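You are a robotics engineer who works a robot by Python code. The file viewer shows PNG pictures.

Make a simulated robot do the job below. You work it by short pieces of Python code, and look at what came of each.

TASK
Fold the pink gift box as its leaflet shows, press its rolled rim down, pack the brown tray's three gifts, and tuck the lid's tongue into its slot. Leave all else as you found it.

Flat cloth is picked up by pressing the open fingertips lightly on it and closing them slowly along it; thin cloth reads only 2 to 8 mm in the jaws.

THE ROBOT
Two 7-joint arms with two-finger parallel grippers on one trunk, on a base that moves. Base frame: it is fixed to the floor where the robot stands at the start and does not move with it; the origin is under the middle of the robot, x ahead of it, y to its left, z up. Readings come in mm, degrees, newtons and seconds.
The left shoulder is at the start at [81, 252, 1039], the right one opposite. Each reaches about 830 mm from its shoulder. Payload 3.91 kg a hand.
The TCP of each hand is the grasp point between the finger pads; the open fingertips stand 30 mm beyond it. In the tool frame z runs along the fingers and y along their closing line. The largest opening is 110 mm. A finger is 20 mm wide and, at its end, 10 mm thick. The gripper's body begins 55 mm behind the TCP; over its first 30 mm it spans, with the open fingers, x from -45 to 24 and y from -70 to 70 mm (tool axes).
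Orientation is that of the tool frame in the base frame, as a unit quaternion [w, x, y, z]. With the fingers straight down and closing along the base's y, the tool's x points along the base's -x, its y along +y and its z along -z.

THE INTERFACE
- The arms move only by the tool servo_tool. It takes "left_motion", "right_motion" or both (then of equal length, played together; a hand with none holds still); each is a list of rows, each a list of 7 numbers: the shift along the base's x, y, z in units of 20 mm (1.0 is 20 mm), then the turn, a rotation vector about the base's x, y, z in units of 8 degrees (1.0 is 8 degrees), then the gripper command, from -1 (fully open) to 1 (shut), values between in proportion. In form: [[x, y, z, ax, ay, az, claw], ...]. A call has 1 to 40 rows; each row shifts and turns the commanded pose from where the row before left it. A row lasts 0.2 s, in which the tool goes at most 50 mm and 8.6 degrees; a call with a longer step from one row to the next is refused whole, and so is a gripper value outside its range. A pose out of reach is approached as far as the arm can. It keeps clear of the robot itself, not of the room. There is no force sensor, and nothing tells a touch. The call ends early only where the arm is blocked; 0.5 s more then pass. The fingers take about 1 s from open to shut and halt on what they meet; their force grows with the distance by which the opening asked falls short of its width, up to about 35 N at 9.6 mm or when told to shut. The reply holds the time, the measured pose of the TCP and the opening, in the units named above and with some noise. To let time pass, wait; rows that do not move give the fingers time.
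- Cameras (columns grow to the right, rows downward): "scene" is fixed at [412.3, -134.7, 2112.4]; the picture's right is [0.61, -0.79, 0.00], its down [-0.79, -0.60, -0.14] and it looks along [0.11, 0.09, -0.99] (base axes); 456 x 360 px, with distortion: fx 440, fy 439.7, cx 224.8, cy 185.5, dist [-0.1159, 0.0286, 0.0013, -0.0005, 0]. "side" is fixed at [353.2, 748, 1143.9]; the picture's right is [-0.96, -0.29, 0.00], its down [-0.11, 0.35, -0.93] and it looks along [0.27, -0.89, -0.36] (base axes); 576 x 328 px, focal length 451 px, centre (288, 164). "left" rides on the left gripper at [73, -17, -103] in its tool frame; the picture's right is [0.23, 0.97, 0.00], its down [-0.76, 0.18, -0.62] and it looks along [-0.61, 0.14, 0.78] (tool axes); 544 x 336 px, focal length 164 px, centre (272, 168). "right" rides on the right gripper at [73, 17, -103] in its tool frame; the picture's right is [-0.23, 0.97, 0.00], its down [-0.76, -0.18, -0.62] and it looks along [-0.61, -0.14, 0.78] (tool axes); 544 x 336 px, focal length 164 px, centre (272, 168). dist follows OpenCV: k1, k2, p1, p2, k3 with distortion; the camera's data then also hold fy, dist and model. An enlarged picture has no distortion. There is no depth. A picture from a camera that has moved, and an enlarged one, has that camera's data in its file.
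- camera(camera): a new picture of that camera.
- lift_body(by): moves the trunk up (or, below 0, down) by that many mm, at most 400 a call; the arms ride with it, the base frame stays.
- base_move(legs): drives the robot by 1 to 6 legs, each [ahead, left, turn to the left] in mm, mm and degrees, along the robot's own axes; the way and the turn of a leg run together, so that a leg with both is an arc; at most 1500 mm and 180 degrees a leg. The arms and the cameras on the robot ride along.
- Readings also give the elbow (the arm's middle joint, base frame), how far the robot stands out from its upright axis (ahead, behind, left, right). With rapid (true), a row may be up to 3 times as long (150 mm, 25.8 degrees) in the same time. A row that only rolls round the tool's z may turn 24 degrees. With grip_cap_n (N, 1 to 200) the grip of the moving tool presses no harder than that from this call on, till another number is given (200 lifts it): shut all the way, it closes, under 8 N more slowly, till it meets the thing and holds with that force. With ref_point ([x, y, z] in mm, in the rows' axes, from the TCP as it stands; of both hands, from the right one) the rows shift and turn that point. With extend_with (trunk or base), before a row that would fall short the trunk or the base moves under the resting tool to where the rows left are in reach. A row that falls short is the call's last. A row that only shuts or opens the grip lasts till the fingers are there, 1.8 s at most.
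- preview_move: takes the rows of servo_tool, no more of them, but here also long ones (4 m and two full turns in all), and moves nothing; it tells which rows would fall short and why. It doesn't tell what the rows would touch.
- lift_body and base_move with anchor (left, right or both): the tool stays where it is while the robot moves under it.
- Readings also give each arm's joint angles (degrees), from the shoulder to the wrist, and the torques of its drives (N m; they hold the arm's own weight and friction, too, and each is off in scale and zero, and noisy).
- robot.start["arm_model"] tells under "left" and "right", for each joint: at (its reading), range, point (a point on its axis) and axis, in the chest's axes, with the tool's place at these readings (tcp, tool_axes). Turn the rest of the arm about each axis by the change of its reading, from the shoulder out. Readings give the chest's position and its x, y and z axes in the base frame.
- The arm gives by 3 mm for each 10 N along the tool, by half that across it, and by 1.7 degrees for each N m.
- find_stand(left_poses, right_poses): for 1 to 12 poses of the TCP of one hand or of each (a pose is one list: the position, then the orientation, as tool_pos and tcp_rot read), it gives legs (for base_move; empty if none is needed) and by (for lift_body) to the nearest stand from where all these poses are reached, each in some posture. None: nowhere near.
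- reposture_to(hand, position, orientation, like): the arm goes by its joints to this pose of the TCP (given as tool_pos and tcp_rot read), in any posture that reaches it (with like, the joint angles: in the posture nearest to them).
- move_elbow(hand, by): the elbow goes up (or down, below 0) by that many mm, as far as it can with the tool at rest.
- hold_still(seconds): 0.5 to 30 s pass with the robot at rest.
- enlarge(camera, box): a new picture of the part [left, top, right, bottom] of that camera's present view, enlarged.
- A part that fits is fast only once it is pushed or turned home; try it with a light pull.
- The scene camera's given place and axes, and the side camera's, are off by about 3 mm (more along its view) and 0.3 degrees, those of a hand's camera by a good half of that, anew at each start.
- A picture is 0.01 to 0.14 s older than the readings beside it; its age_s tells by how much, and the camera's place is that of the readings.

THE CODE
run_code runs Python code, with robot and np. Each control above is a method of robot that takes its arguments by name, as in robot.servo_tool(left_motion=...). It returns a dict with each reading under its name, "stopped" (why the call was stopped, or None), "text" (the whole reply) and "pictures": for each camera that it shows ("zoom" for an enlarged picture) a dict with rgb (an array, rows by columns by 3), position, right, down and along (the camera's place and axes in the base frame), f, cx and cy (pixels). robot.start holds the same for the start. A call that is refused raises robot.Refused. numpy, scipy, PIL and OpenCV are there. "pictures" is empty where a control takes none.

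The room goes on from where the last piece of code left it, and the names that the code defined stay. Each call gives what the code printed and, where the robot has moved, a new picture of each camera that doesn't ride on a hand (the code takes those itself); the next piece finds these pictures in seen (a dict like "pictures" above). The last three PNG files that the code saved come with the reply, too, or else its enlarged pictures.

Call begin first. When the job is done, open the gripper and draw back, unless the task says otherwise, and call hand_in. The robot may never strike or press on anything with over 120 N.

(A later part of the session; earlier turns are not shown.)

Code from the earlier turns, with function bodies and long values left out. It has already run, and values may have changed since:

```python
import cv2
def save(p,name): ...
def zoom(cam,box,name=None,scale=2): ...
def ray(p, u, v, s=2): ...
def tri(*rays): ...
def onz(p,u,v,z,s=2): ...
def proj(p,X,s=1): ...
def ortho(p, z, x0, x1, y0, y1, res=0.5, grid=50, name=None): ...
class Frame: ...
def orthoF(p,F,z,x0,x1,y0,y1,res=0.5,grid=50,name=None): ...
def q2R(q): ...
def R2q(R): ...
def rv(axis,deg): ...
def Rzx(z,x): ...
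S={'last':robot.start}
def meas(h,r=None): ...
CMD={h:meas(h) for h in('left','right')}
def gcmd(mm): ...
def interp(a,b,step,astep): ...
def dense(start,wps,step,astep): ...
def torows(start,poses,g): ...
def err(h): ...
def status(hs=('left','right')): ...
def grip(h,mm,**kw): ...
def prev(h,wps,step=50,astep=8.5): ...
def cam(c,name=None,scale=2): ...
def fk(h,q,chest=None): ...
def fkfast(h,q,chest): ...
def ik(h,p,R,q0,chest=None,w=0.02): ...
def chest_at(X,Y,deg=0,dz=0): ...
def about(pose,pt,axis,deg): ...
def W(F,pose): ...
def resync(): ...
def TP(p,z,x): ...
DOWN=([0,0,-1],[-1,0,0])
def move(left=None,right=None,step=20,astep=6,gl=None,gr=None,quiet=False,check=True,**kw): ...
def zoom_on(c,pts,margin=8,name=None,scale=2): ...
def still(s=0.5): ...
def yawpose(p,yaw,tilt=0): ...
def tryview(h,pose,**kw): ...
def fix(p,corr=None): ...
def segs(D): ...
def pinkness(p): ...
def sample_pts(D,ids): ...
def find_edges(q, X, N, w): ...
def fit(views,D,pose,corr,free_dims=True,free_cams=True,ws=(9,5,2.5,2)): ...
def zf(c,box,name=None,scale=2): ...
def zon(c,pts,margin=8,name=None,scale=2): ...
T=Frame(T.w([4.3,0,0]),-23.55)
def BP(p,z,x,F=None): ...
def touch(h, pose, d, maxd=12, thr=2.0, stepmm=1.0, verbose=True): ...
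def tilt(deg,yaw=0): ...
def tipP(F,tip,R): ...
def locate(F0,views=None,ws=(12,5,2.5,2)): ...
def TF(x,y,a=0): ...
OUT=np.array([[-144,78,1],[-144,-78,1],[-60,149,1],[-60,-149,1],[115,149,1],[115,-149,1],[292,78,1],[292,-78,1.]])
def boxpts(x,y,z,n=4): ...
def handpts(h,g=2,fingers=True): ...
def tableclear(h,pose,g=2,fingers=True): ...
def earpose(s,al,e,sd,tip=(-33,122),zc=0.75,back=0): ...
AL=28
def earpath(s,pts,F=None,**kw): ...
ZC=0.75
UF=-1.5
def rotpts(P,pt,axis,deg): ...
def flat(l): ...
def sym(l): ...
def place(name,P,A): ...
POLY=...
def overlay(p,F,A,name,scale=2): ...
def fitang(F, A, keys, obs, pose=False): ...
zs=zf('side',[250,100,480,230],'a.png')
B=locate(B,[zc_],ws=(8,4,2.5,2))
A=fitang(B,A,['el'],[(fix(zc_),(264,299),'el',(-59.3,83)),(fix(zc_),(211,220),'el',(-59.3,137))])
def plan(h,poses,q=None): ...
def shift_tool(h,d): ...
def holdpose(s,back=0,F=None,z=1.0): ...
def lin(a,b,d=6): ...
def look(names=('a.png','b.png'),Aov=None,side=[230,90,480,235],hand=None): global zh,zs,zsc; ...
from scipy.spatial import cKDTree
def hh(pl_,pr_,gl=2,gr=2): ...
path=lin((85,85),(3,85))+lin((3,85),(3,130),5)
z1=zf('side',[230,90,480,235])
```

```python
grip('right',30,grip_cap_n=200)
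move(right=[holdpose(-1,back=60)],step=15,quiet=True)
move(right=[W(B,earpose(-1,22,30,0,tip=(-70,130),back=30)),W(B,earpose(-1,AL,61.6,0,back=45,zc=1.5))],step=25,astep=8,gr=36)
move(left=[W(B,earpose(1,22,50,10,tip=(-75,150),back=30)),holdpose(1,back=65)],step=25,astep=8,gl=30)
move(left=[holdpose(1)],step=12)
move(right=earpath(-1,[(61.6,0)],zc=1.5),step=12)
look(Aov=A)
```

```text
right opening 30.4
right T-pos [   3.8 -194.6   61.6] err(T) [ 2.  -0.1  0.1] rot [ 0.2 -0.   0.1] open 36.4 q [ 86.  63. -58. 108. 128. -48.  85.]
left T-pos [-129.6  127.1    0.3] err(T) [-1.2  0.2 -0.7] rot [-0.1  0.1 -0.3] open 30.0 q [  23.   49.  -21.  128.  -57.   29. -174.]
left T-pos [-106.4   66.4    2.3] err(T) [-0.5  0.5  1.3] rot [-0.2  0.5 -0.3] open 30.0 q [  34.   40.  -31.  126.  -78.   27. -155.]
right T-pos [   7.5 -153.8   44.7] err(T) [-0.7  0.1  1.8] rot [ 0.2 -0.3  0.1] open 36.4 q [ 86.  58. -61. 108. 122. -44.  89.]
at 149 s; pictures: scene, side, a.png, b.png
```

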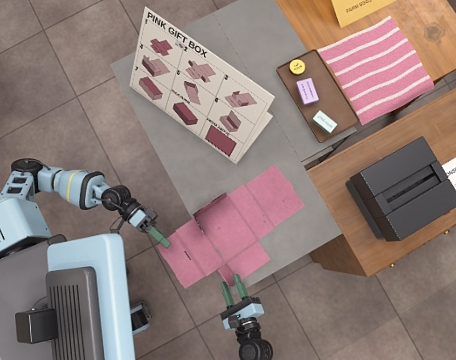

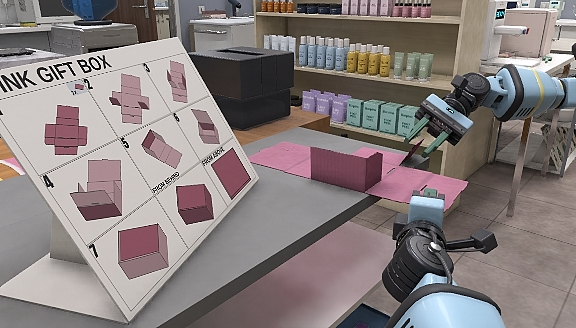

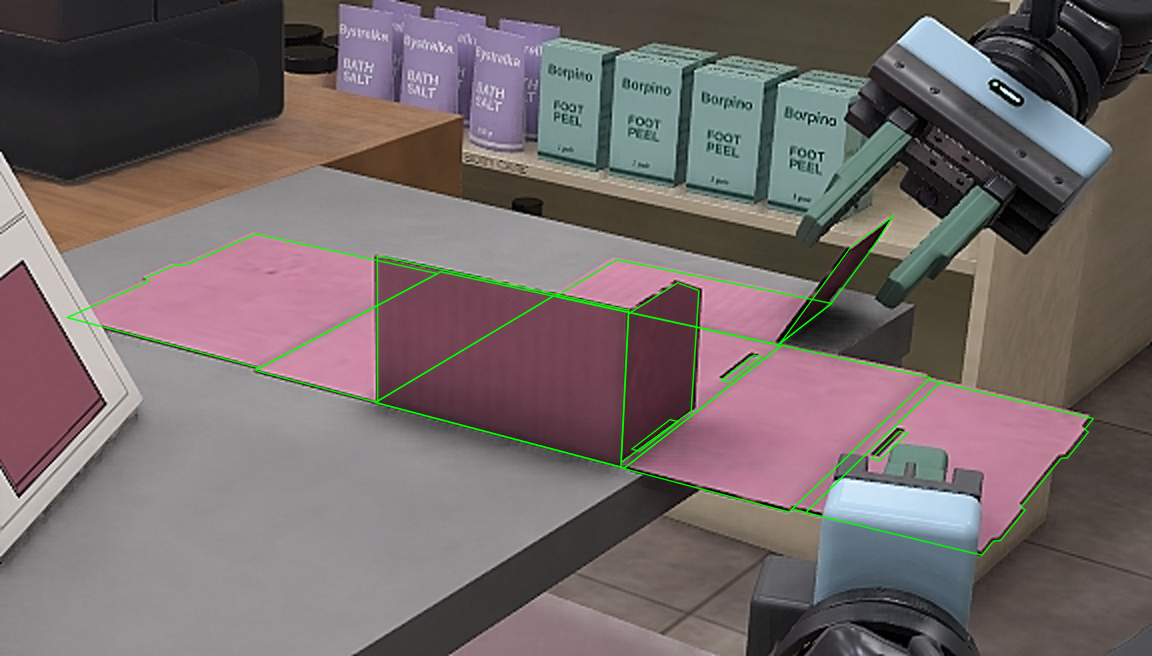

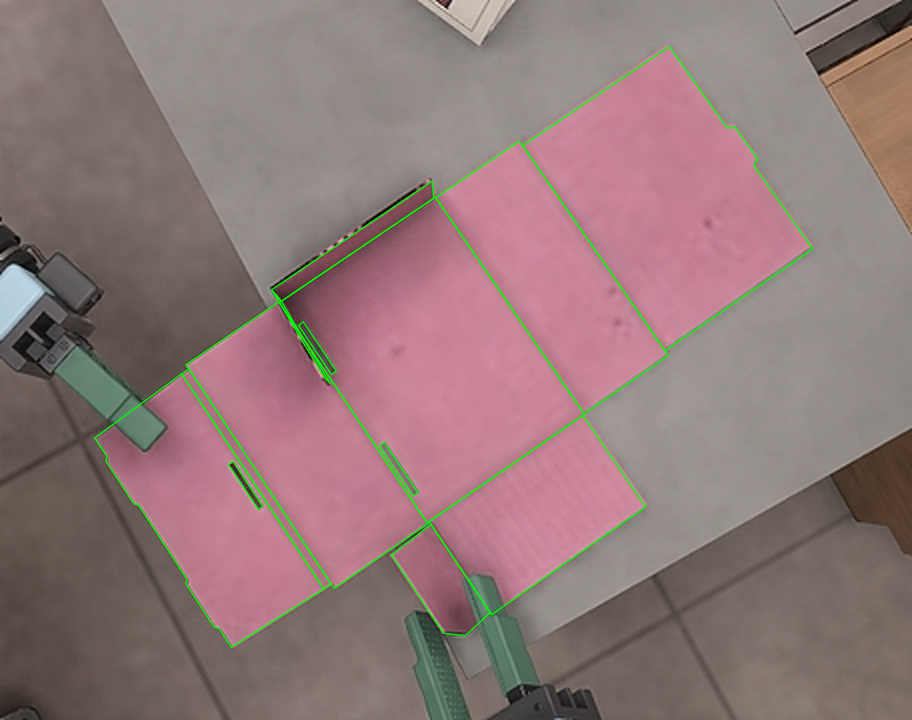

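```python
def panelpts(A,names=None,F=None):
    out=[]
    for n,P in POLY:
        if names and n not in names: continue
        lo,hi=P.min(0),P.max(0)
        g=np.stack(np.meshgrid(np.linspace(lo[0],hi[0],max(2,int((hi[0]-lo[0])/4))),np.linspace(lo[1],hi[1],max(2,int((hi[1]-lo[1])/4))),[ZC]),-1).reshape(-1,3)
        out.append((F or B).w(place(n,g,A)))
    return np.vstack(out)
def handdist(h,pose,X,g=2,fingers=True):
    L=(X-pose[0])@pose[1]; cy=-17 if h=='left' else 17
    bx=[((-24,-68,-100),(24,68,-55)),((-45,-20,-100),(-24,20,-55)),((58,cy-20,-132),(102,cy+20,-90)),((20,-12,-140),(70,12,-110)),((-45,-45,-150),(45,45,-100)),((-58,-58,-250),(58,58,-150))]
    if fingers:
        for s in(1,-1):
            for th,z0,z1 in((10,2,30),(17,-55,2)):
                y=sorted([s*g/2,s*(g/2+th)]); bx.append(((-10,y[0],z0),(10,y[1],z1)))
    d=[np.linalg.norm(np.maximum(np.maximum(np.array(lo)-L,L-np.array(hi)),0),axis=1).min() for lo,hi in bx]
    return min(d)
path=lin((61.6,0),(70,85))+lin((70,85),(3,85))+lin((3,85),(3,131),5)+lin((3,85),(129,85))
X=panelpts(A,['sl','el','f','base'])
print([round(handdist('right',p,X)) for p in earpath(-1,path,zc=1.5)])
print([round(hh(CMD['left'],p)) for p in earpath(-1,path,zc=1.5)])
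```

```text
[48, 48, 48, 48, 48, 49, 49, 49, 49, 49, 49, 48, 45, 43, 40, 40, 40, 39, 39, 39, 38, 38, 38, 37, 37, 37, 37, 37, 36, 35, 33, 31, 29, 27, 25, 22, 20, 37, 37, 37, 38, 38, 39, 39, 39, 39, 40, 40, 40, 40, 41, 41, 40, 40, 40, 40, 39, 39]
[184, 181, 178, 175, 171, 167, 163, 159, 155, 151, 147, 142, 126, 108, 91, 90, 89, 87, 89, 93, 99, 104, 108, 115, 118, 120, 123, 114, 105, 95, 85, 75, 65, 55, 45, 35, 25, 120, 118, 113, 107, 103, 96, 91, 87, 88, 90, 90, 96, 106, 118, 118, 120, 124, 129, 135, 142, 150]
at 149 s; pictures: none, as the robot has not moved
```

```python
grip('right',8); grip('right',0)
move(right=earpath(-1,lin((61.6,0),(70,85)),zc=1.5))
grip('left',8); grip('left',0,grip_cap_n=15)
move(right=earpath(-1,lin((70,85),(3,85))+lin((3,85),(3,131),5),zc=1.5)); status(['left'])
z1=zf('side',[230,90,480,235]); overlay(z1,B,dict(A,sr=131,er=3),'c.png')
move(right=earpath(-1,lin((3,131),(3,85),5)+lin((3,85),(90,85)),zc=1.5)); status(['left'])
prev('right',earpath(-1,lin((90,85),(130,85),4),zc=1.5))
look(Aov=dict(A,sr=85,er=90))
```

```text
right opening 8.8
right opening 0.7
right T-pos [  5.6 -49.9  75.1] err(T) [ 0.8 -1.8  2.5] rot [-0.1 -0.2  0. ] open 0.7 q [ 132.   10.  -97.   95.   84. -103.  148.]
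left opening 7.7
left opening 1.2
right T-pos [-25.9 -43.6  52.7] err(T) [ 0.9 -0.5  1.9] rot [-0.3  0.1 -0.1] open 0.7 q [ 143.   -4. -118.  105.   79. -101.   92.]
left T-pos [-106.6   67.5    0.6] err(T) [-0.7  1.6 -0.4] rot [ 0.2  0.4 -0.8] open 1.5 q [  34.   40.  -32.  126.  -78.   27. -155.]
right T-pos [ 21.7 -45.   75. ] err(T) [ 1.2 -1.1  2.2] rot [-0.4 -0.1  0. ] open 0.7 q [ 136.    5. -104.   82.   95. -101.  159.]
left T-pos [-106.6   67.6    1.2] err(T) [-0.7  1.7  0.2] rot [-0.1  0.5 -0.8] open 1.6 q [  34.   40.  -31.  126.  -78.   27. -156.]
right 10 rows: every row is in reach
at 166 s; pictures: scene, side, c.png, a.png, b.png
```

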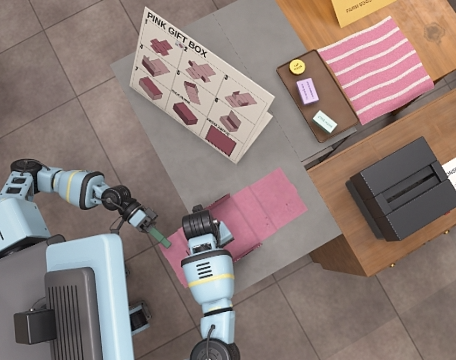

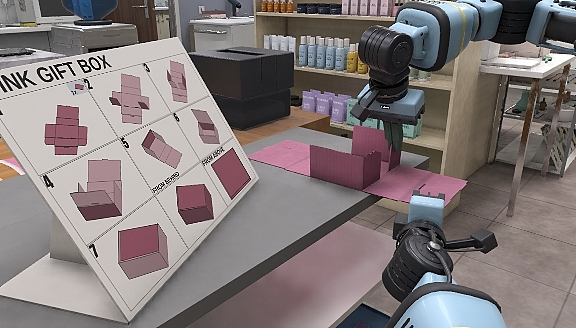

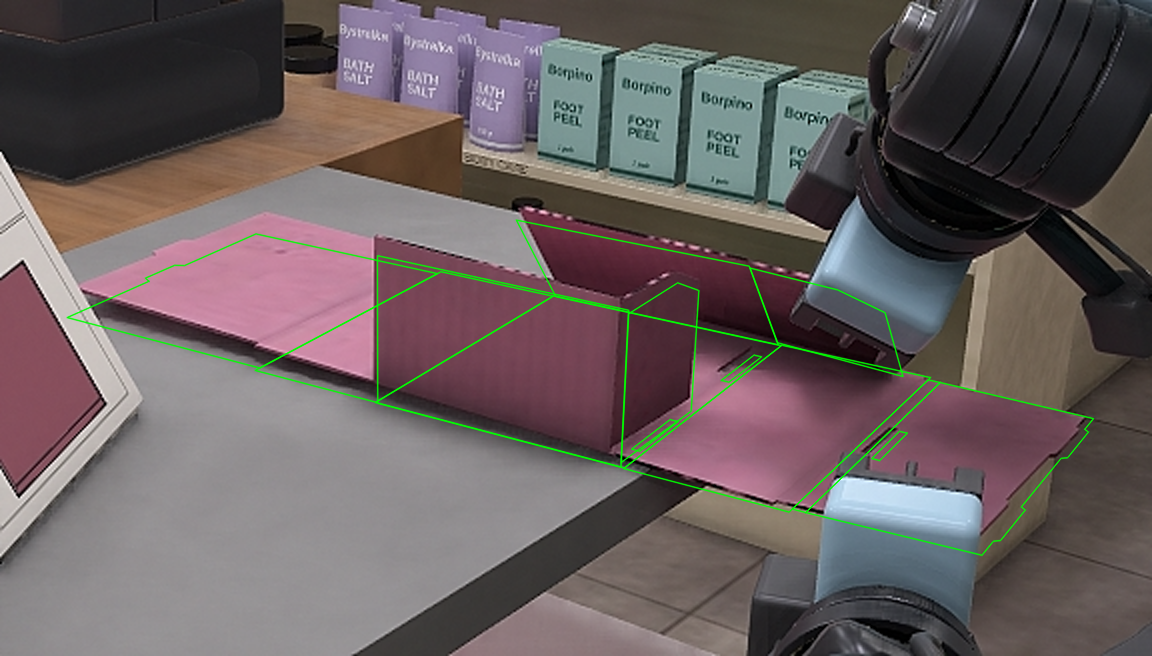

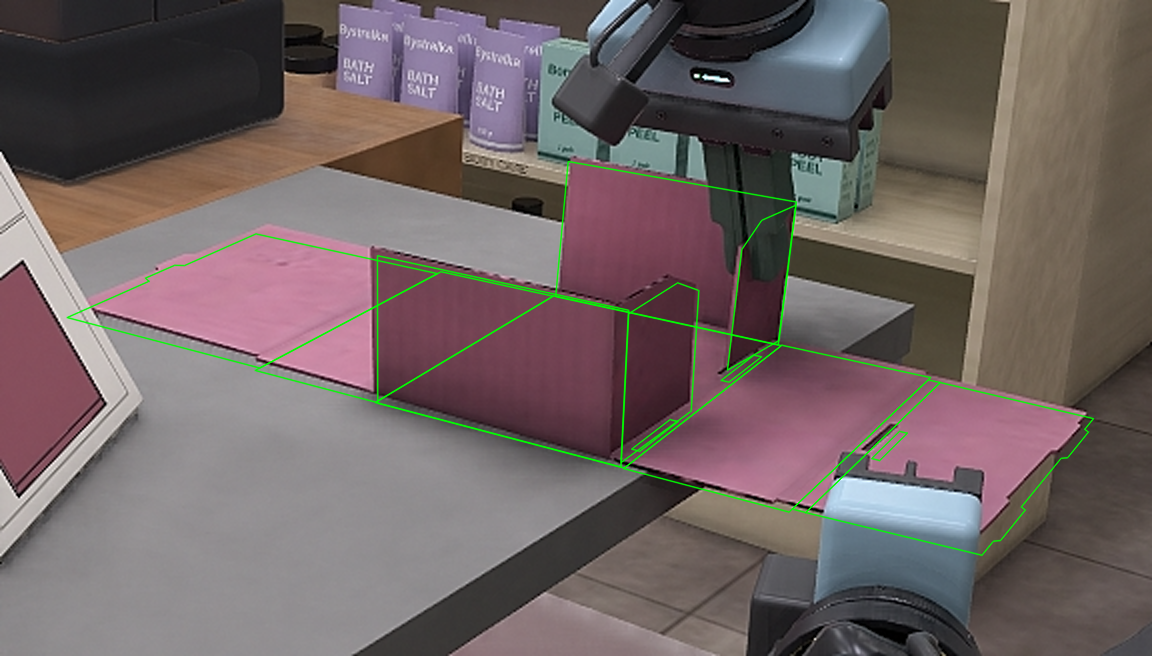

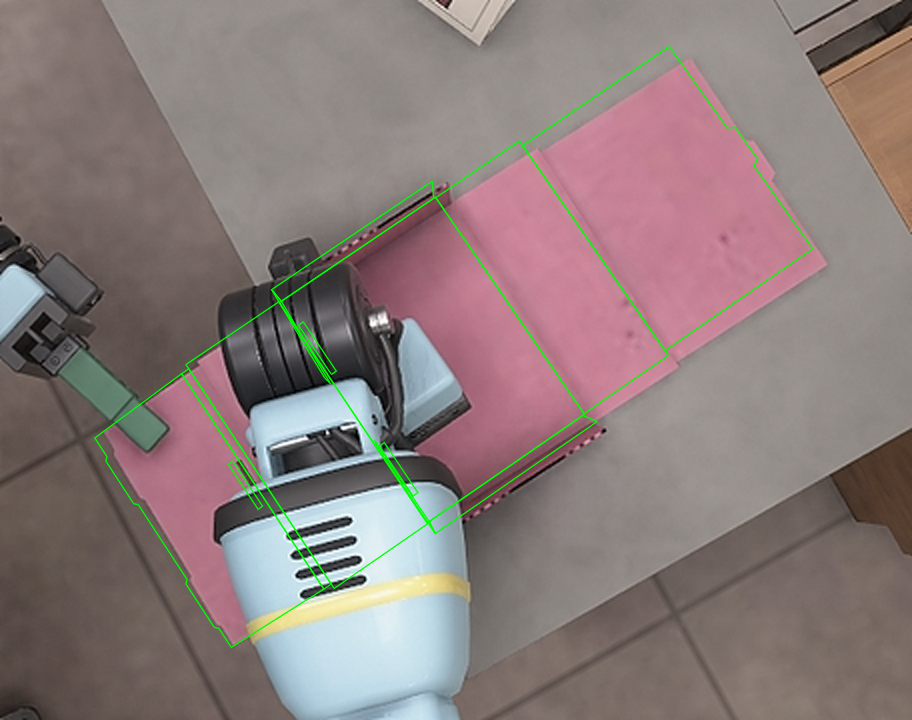

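```python
move(right=earpath(-1,lin((90,85),(132,85),4),zc=1.5)); status(['left'])
move(right=earpath(-1,lin((132,85),(90,86)),zc=1.5),quiet=True)
grip('right',12); grip('right',36)
move(right=[shift_tool('right',[0,0,-50])])
move(right=[W(B,earpose(-1,AL,85,45,back=80))],step=25)
grip('left',25,grip_cap_n=200)
zc_=zoom_on('scene',B.w(OUT)); B=locate(TF(23,-4,2.3),[zc_],ws=(8,4,2.5,2))
A.update(sr=87,er=87,sl=87,el=85.5)
look(Aov=A,hand='right')
```

```text
right T-pos [ 54.4 -54.6  73.7] err(T) [ 1.4 -1.7  1.9] rot [-0.4 -0.4  0.5] open 0.7 q [ 144.   -6. -131.   57.  133.  -94.  173.]
left T-pos [-107.1   67.4    1.2] err(T) [-1.2  1.5  0.2] rot [-0.   0.3 -0.5] open 1.6 q [  34.   40.  -31.  126.  -78.   27. -156.]
right opening 11.7
right opening 36.0
right T-pos [ 19.9 -24.8 118.6] err(T) [ 1.4 -2.5  0.8] rot [-0.2 -0.1  0.5] open 36.0 q [ 154.   -4. -122.   78.  117.  -90.  152.]
right T-pos [  20.9 -123.5  161.6] err(T) [ 0.4 -0.3  3.6] rot [-0.2 -0.2  0. ] open 36.0 q [ 150.   37. -107.  100.  119.  -71.  138.]
left opening 25.5
[('scene', 77, 0.11)]
box in T [21.3 -8.6] angle 3.17
at 176 s; pictures: scene, side, a.png, b.png, c.png
```

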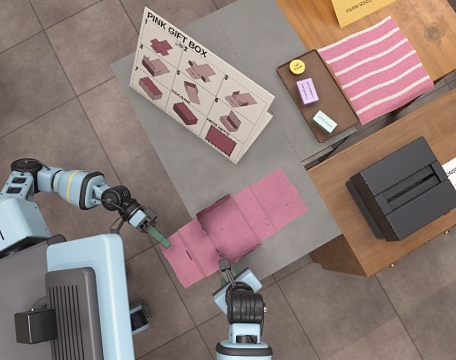

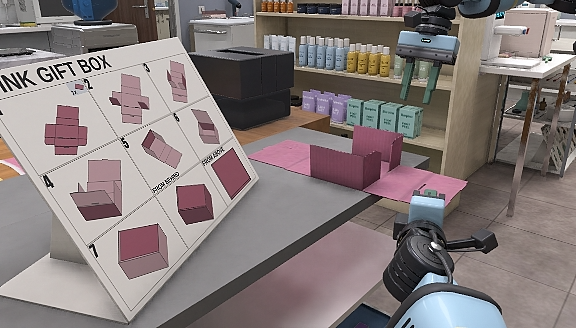

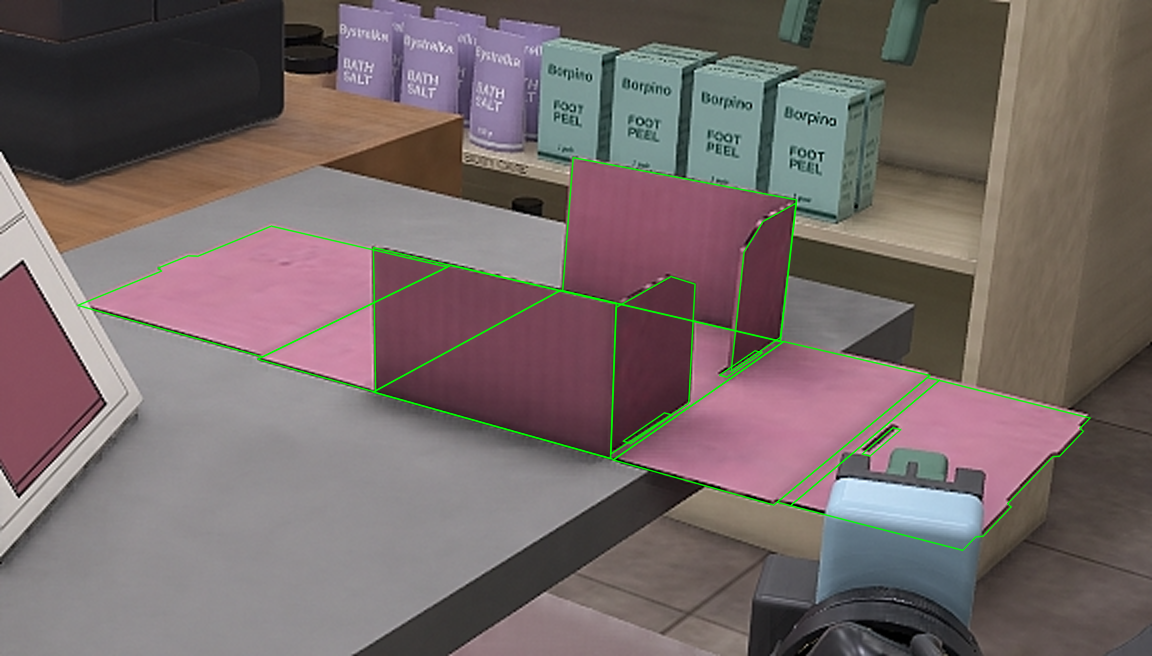

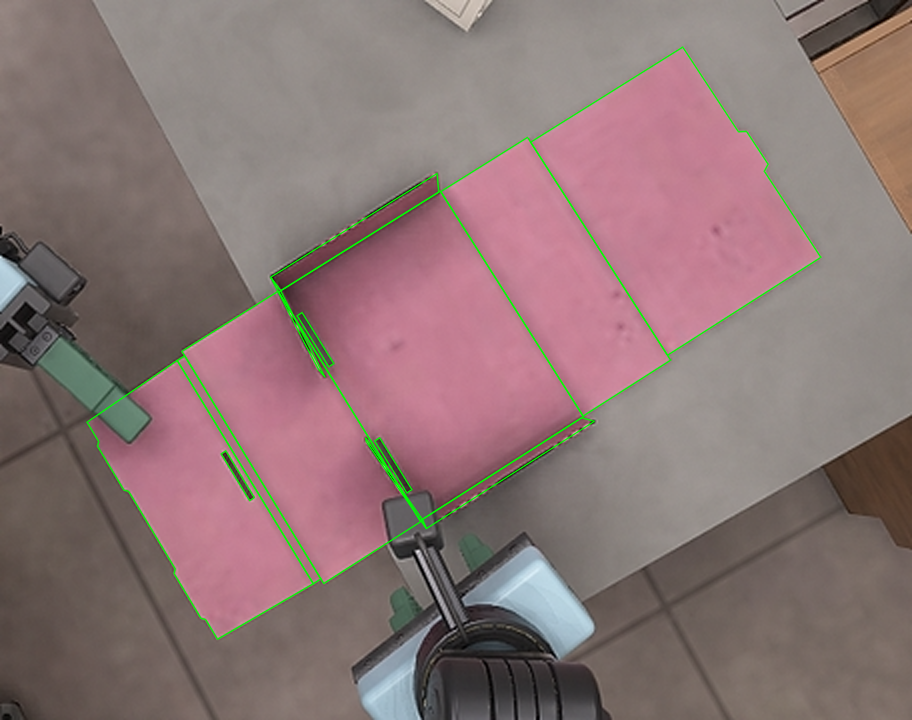

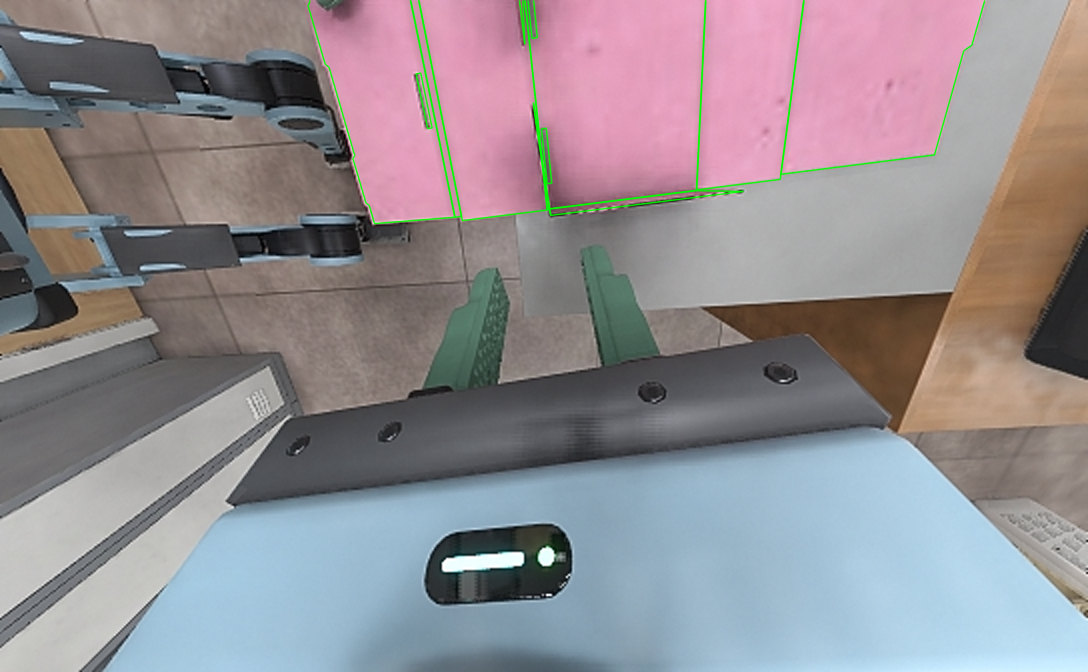

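```python
def frontpose(f,back=0,al=10,tip=(-54,61)):
    P=earpose(1,al,0,0,tip=tip,zc=1.2,back=back)
    return W(B,about(P,[UF,0,1.2],[0,1,0],f))
X=panelpts(A,['sl','el'])
print([(f,round(tableclear('left',frontpose(f),26 if f==0 else 2)),round(handdist('left',frontpose(f),X),1)) for f in(0,15,30,45,60,70,74,78)])
move(left=[shift_tool('left',[0,0,-45]),frontpose(0,back=45)],step=15,gl=22)
move(left=[frontpose(0)],step=10)
prev('left',[frontpose(f) for f in range(5,76,5)])
look(Aov=A)
```

```text
[(0, 12, np.float64(42.5)), (15, 13, np.float64(38.2)), (30, 15, np.float64(31.3)), (45, 18, np.float64(22.3)), (60, 21, np.float64(11.8)), (70, 22, np.float64(4.5)), (74, 23, np.float64(1.8)), (78, 23, np.float64(0.0))]
left T-pos [-52.  123.    1.1] err(T) [ 1.1  0.7 -0.1] rot [-0.2  0.  -0.4] open 22.3 q [  40.   39.  -22.  112.  -60.   47. -167.]
left T-pos [-42.9  80.9   2. ] err(T) [-0.1  2.4  0.8] rot [-0.1  0.2 -0.3] open 22.3 q [  45.   34.  -28.  111.  -66.   43. -163.]
left 15 rows: every row is in reach
at 180 s; pictures: scene, side, a.png, b.png
```

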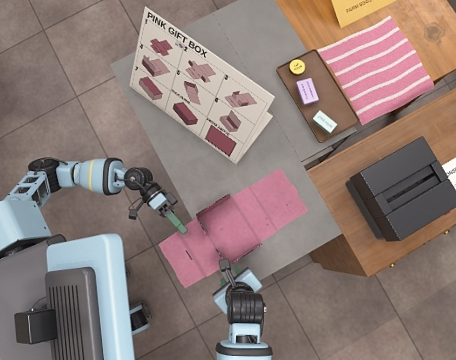

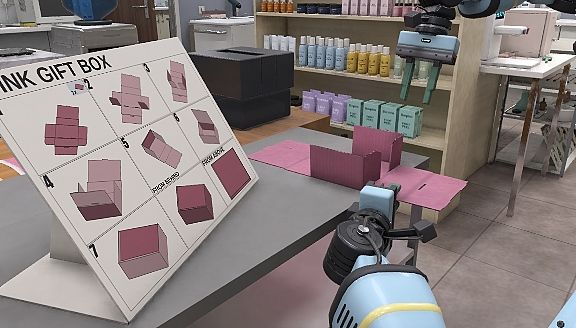

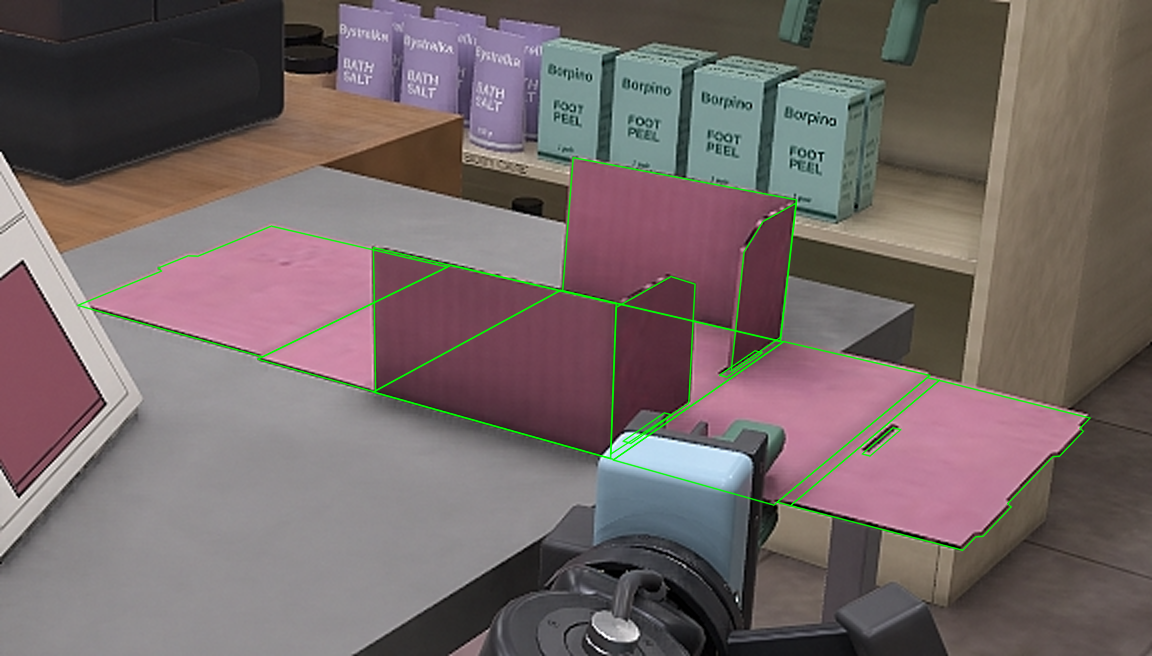

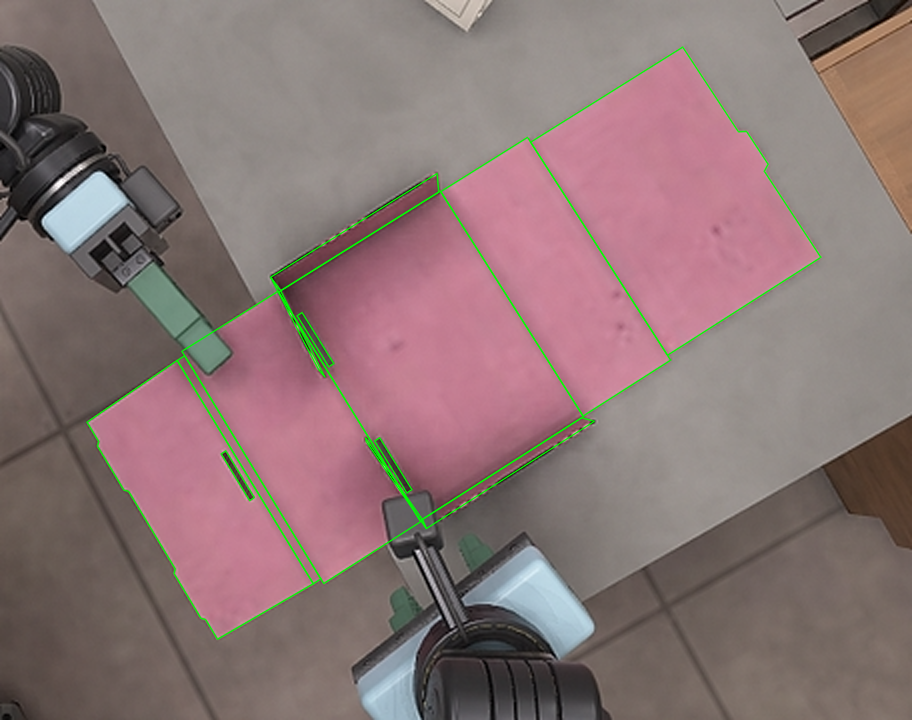

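```python
move(right=[(CMD['right'][0]+T.R@np.array([0,-50,0]),CMD['right'][1])],quiet=True)
grip('left',8); grip('left',0)
move(left=[frontpose(f) for f in np.linspace(5,73,14)])
z1=zf('side',[230,70,480,215]); overlay(z1,B,dict(A,f=73),'c.png')
move(left=[frontpose(f) for f in np.linspace(68,37,7)])
grip('left',14)
A['f']=37
look(Aov=A)
```

```text
left opening 8.7
left opening 0.7
left T-pos [-0.9 80.9 56.4] err(T) [1.1 0.1 0. ] rot [-0.4  0.1  0.2] open 0.7 q [ 69.  43. -44. 107. -61.  44. -80.]
left T-pos [-31.   79.8  35.8] err(T) [ 0.2  0.6 -0.1] rot [-0.1 -0.1 -0. ] open 0.7 q [  57.   42.  -38.  114.  -67.   39. -116.]
left opening 13.6
at 188 s; pictures: scene, side, c.png, a.png, b.png
```

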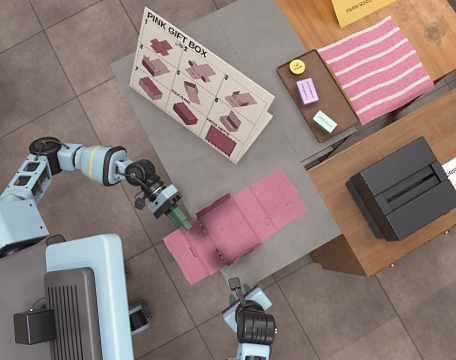

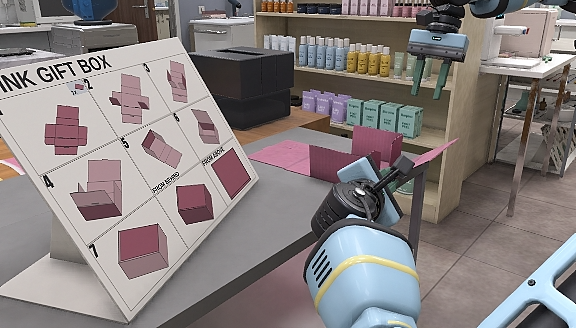

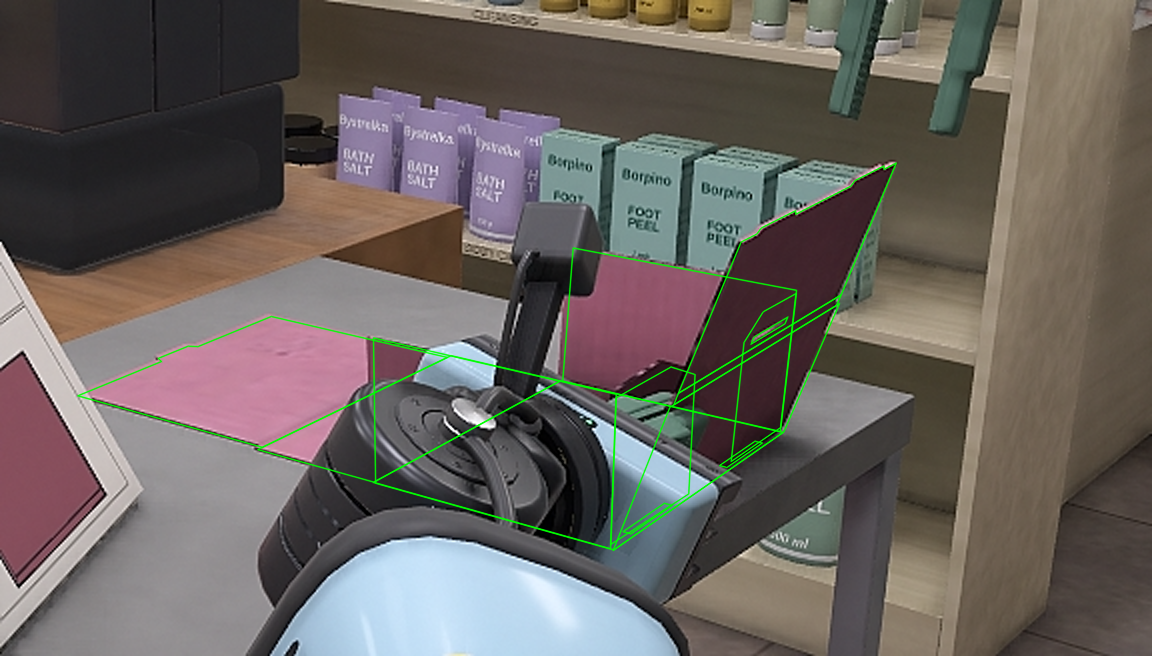

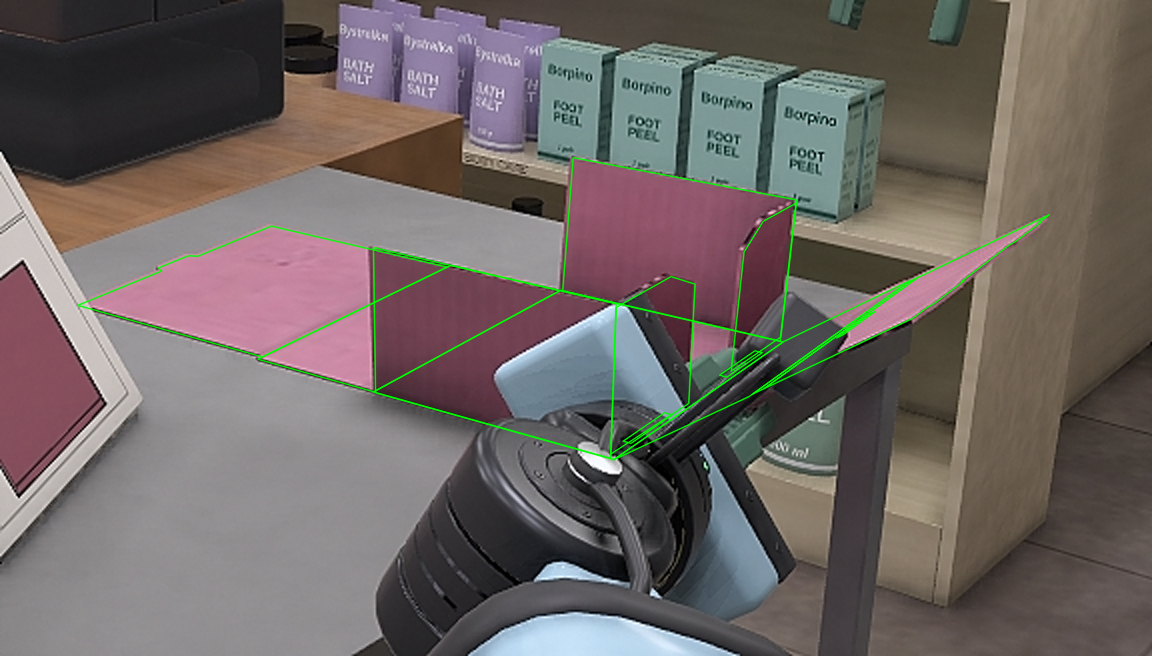

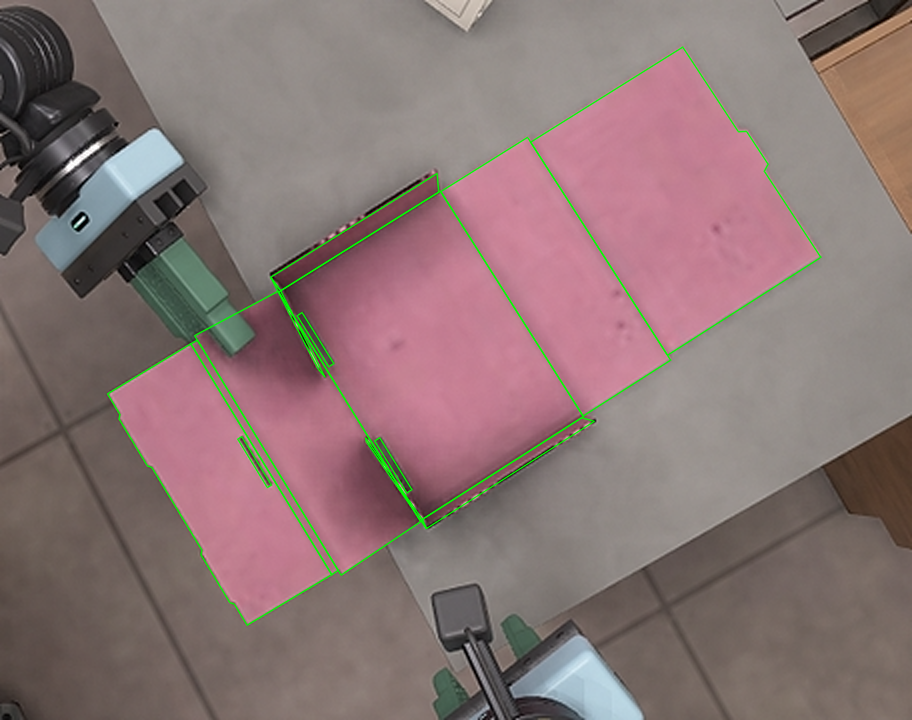

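```python
move(left=[shift_tool('left',[0,0,-60]),TP([-70,270,90],[0.3,-0.75,-0.55],[-1,0,0])],step=25,astep=8,quiet=True)
def sidegrip(F,z=44,u=60,s=-1,lean=3): 
    R=rv([1,0,0],-s*lean)@Rzx(*DOWN)
    return tipP(F,[u,s*(81+z*np.tan(np.radians(lean))),z],R)
move(right=[sidegrip(B,z=100)],step=25,astep=8,gr=30)
move(right=[sidegrip(B)],step=12)
grip('right',8); grip('right',0)
Bt=TF(100,-45,-90)
def lerpF(F0,F1,t,piv):
    p=(1-t)*F0.w(piv)+t*F1.w(piv); d=F0.deg+t*(F1.deg-F0.deg); F=Frame([0,0,0],d); return Frame(p-F.w(piv),d)
path=[sidegrip(lerpF(B,Bt,t,[60,-81,0]),z=44.7) for t in np.linspace(0,1,25)]
prev('right',path)
move(right=path[:13])
Bm=lerpF(B,Bt,0.5,[60,-81,0]); overlay(zon('scene',Bm.w(OUT)),Bm,A,'a.png');
```

```text
right T-pos [ 87.7 -95.7 130.8] err(T) [ 1.6 -2.7  0.8] rot [0.3 0.  0.4] open 29.7 q [ 141.   20. -103.   77.  110.  -85.   51.]
right T-pos [ 85.8 -91.4  75.3] err(T) [-0.1 -1.4  1.3] rot [0.3 0.  0.2] open 29.7 q [ 136.   20. -104.   79.  106.  -80.   52.]
right opening 7.6
right opening 0.9
right 25 rows: every row is in reach
right T-pos [ 49.8 -98.1  76. ] err(T) [0.1 0.4 1.3] rot [ 0.  -0.1  0.2] open 0.9 q [ 140.   24. -109.   91.  104.  -75.  107.]
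at 198 s; pictures: scene, side, a.png
```

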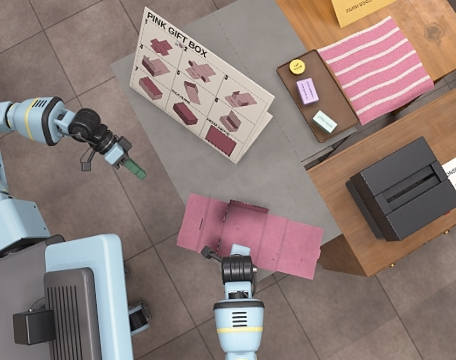

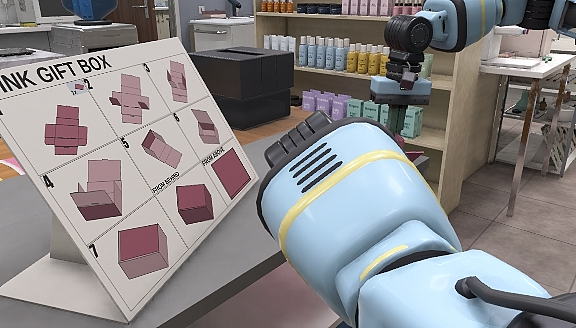

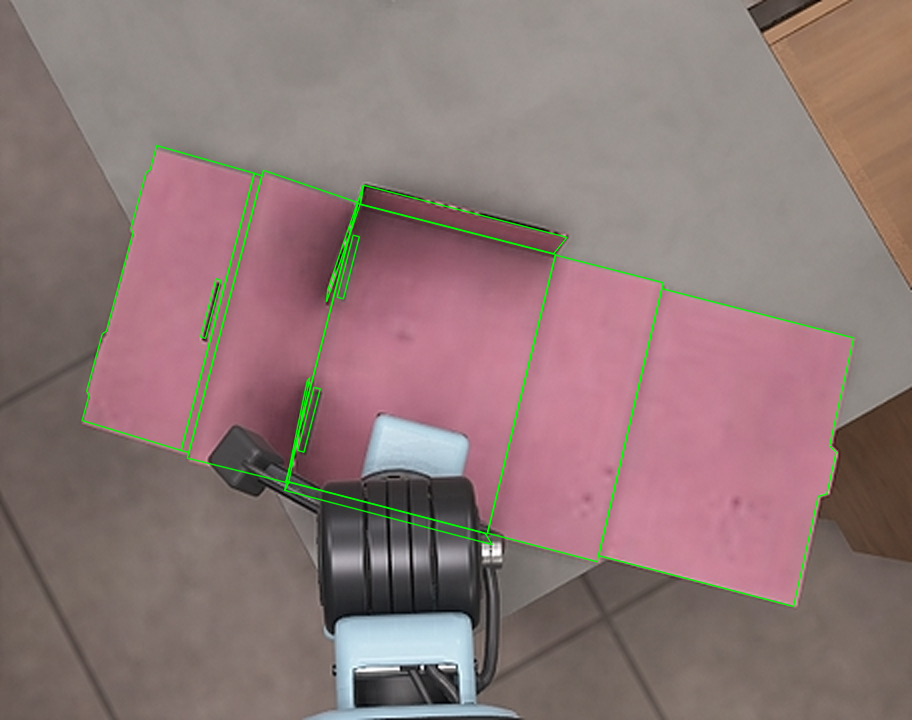

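```python
move(right=path[13:])
grip('right',10); grip('right',26)
move(right=[sidegrip(Bt,z=130)],step=15)
move(right=[TP([60,-280,150],[0,0.5,-0.85],[-1,0,0])],step=25,astep=8)
r=robot.base_move(legs=[[45,-85,0]]); S['last']=r; resync(); print(r['robot x, y, heading'],T.l([*r['robot x, y, heading'][:2],0]),r['stopped']); status()
B=locate(Bt,[zoom_on('scene',Bt.w(OUT))],ws=(6,4,2.5,2))
look(Aov=A)
```

```text
right T-pos [  15.7 -106.6   75.8] err(T) [ 0.6 -1.6  1.1] rot [-0.  -0.4  0. ] open 0.9 q [ 146.   25. -114.  101.  104.  -72.  159.]
right opening 9.5
right opening 25.7
right T-pos [  10.  -105.2  161.3] err(T) [-0.6 -0.2  1.3] rot [-0.2 -0.4  0. ] open 25.7 q [ 154.   26. -110.   99.  113.  -80.  156.]
right T-pos [  60.6 -282.5  151. ] err(T) [ 0.6 -2.5  1. ] rot [ 0.1 -0.1 -0.1] open 25.7 q [135.  56. -94.  87. 122. -80.  30.]
[-61.8, 26.5, -23.7] [-460.5  -90.8 -800. ] None
left T-pos [-23.6 183.4  89.8] err(T) [0. 0. 0.] rot [0. 0. 0.] open 13.6 q [  38.   82.   -8.  127.  -63.   47. -148.]
right T-pos [ 105.1 -367.7  151.5] err(T) [0. 0. 0.] rot [0. 0. 0.] open 25.7 q [135.  56. -94.  87. 122. -80.  30.]
[('scene', 58, 0.18)]
box in T [100.6 -47.7] angle -89.97
at 209 s; pictures: scene, side, a.png, b.png
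```

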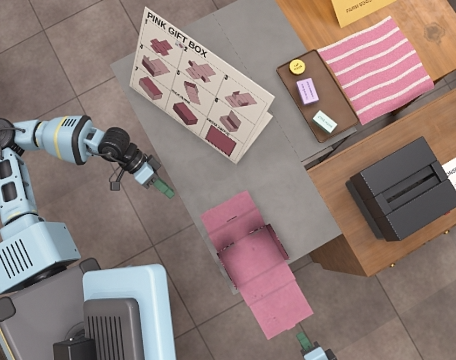

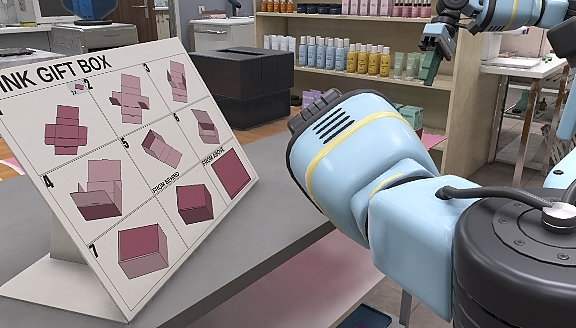

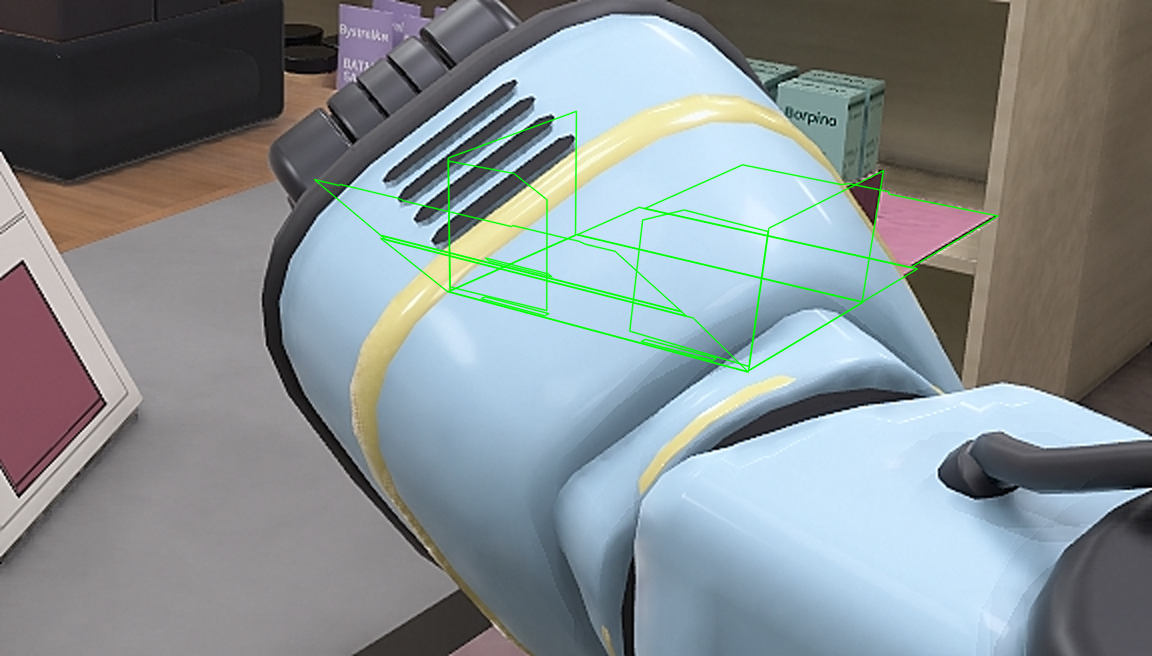

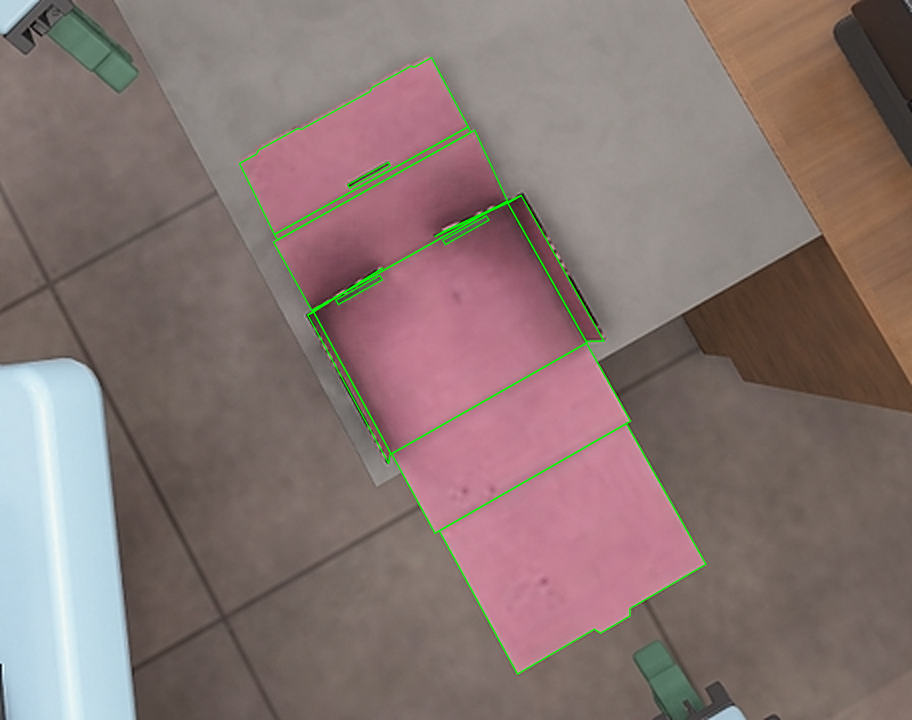

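```python
def holder(u=62,z=0,lean=50,v=0,F=None):
    a=np.radians(lean); R=Rzx([-np.sin(a),0,-np.cos(a)],[-np.cos(a),0,np.sin(a)])
    return tipP(F or B,[u,v,1.5+10*np.sin(a)+z],R)
def vR(tau):
    t=np.radians(tau); return Rzx([np.cos(t),0,-np.sin(t)],[0,-1,0]),np.array([np.sin(t),0,np.cos(t)])
def vpose(pt,tau,g,which,v=0,F=None):
    # pt=(u,z) of: 'N' near inner corner, 'F' far inner corner, 'O' far outer corner
    R,w=vR(tau); off={'N':g/2,'F':-g/2,'O':-g/2-10}[which]
    return tipP(F or B,np.array([pt[0],v,pt[1]])+off*w,R)
def arcpt(r,f): return (UF-r*np.cos(np.radians(f)),ZC+r*np.sin(np.radians(f)))
seqL=[('pre',vpose(arcpt(150,24),20,16,'O')),('a',vpose(arcpt(122,33),20,16,'O')),('b',vpose(arcpt(122,65),20,16,'O')),('b2',vpose(arcpt(122,65),20,56,'O')),('v20',vpose((-4,52),20,56,'N')),('v55',vpose((-4,52),55,56,'N')),('v90',vpose((-4,52),90,56,'N')),('end',vpose((-3,30),90,5,'N'))]
plan('left',seqL)
print([(l,round(tableclear('left',p,56 if l in('b2','v20','v55','v90') else 16)),round(hh(p,holder(),30,50))) for l,p in seqL])
plan('right',[('h',holder())])
prev('right',[holder(z=60),holder()])
prev('left',[vpose(arcpt(190,45),30,16,'O')]+[p for l,p in seqL])
```

```text
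left pre [  72.   40.  -26.   85.  -65.   81. -158.] 0.0 elbow [-193.  368.   51.] wrist [100. 304. 120.]
left a [  73.   37.  -27.   88.  -68.   78. -155.] 0.0 elbow [-185.  355.   45.] wrist [100. 269. 126.]
left b [  78.   34.  -30.   92.  -71.   75. -145.] 0.0 elbow [-160.  336.   54.] wrist [101. 218. 170.]
left b2 [  76.   34.  -30.   91.  -71.   75. -148.] 0.0 elbow [-168.  338.   48.] wrist [101. 225. 151.]
left v20 [  79.   27.  -35.   92.  -77.   69. -142.] 0.0 elbow [-146.  302.   43.] wrist [101. 153. 154.]
left v55 [ 108.   28.  -65.   91.  -86.   77. -121.] 0.0 elbow [-81. 296. 167.] wrist [101.  60. 248.]
left v90 [ 128.   11.  -91.   78.  -86.   91. -113.] 0.0 elbow [-48. 199. 264.] wrist [101. -72. 272.]
left end [ 127.   15.  -93.   81.  -87.   89. -114.] 0.0 elbow [-50. 222. 255.] wrist [101. -47. 250.]
[('pre', 10, 199), ('a', 15, 168), ('b', 60, 136), ('b2', 40, 135), ('v20', 43, 71), ('v55', 46, 62), ('v90', 52, 2), ('end', 30, 24)]
right h [106.  35. -80.  91. 111. -52. 131.] 0.0 elbow [-104. -509.  157.] wrist [ 101. -278.  151.]
right 13 rows: every row is in reach
left 22 rows: every row is in reach
at 209 s; pictures: scene, side
```

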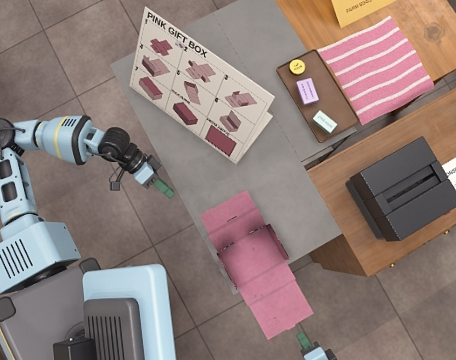

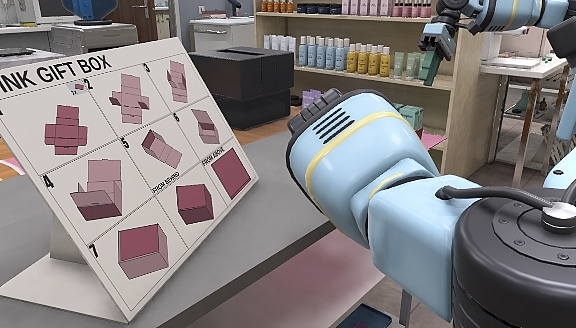

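```python
HU=72;HL=58
print([(l,round(hh(p,holder(HU,0,HL),30,50))) for l,p in seqL])
move(right=[holder(HU+40,70,HL),holder(HU,12,HL)],step=25,astep=8,gr=56)
k=touch('right',holder(HU,4,HL),[0,0,-1],thr=2.5,maxd=8)
print(T.l(S['last']['left_elbow']))
r=robot.move_elbow(hand='left',by=90); S['last']=r; print(T.l(r['left_elbow'])); status(['left'])
move(left=[vpose(arcpt(125,30),20,16,'O',v=-125)],step=20,gl=16)
print(T.l(S['last']['left_elbow']))
look(Aov=A,hand='right')
```

```text
[('pre', 209), ('a', 178), ('b', 145), ('b2', 145), ('v20', 80), ('v55', 70), ('v90', 31), ('end', 46)]
right T-pos [ 101.6 -145.    39.5] err(T) [1.  0.2 1.6] rot [-0.1 -0.  -0. ] open 55.6 q [118.  39. -99.  91. 139. -40. 111.]
touch [(1.0, -0.5), (2.0, 1.6), (3.0, 0.1), (4.0, -0.7), (5.0, 1.4), (6.0, 1.9), (7.0, 2.9)] at T [ 100.5 -146.4   26.3]
[-344.8  495.5  192.1]
[-338.4  496.9  230.7]
left T-pos [-23.8 183.2  89.9] err(T) [-0.2 -0.2  0.1] rot [0. 0. 0.] open 13.6 q [  81.   88.  -57.  126.  -56.   39. -154.]
left T-pos [-25.6  97.5  54.9] err(T) [-1.2  1.1 -1.7] rot [0.1 0.1 0.1] open 15.7 q [  76.   68.  -57.  116.  -43.   48. -167.]
[-267.3  463.6  152.3]
at 221 s; pictures: scene, side, a.png, b.png, c.png
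```

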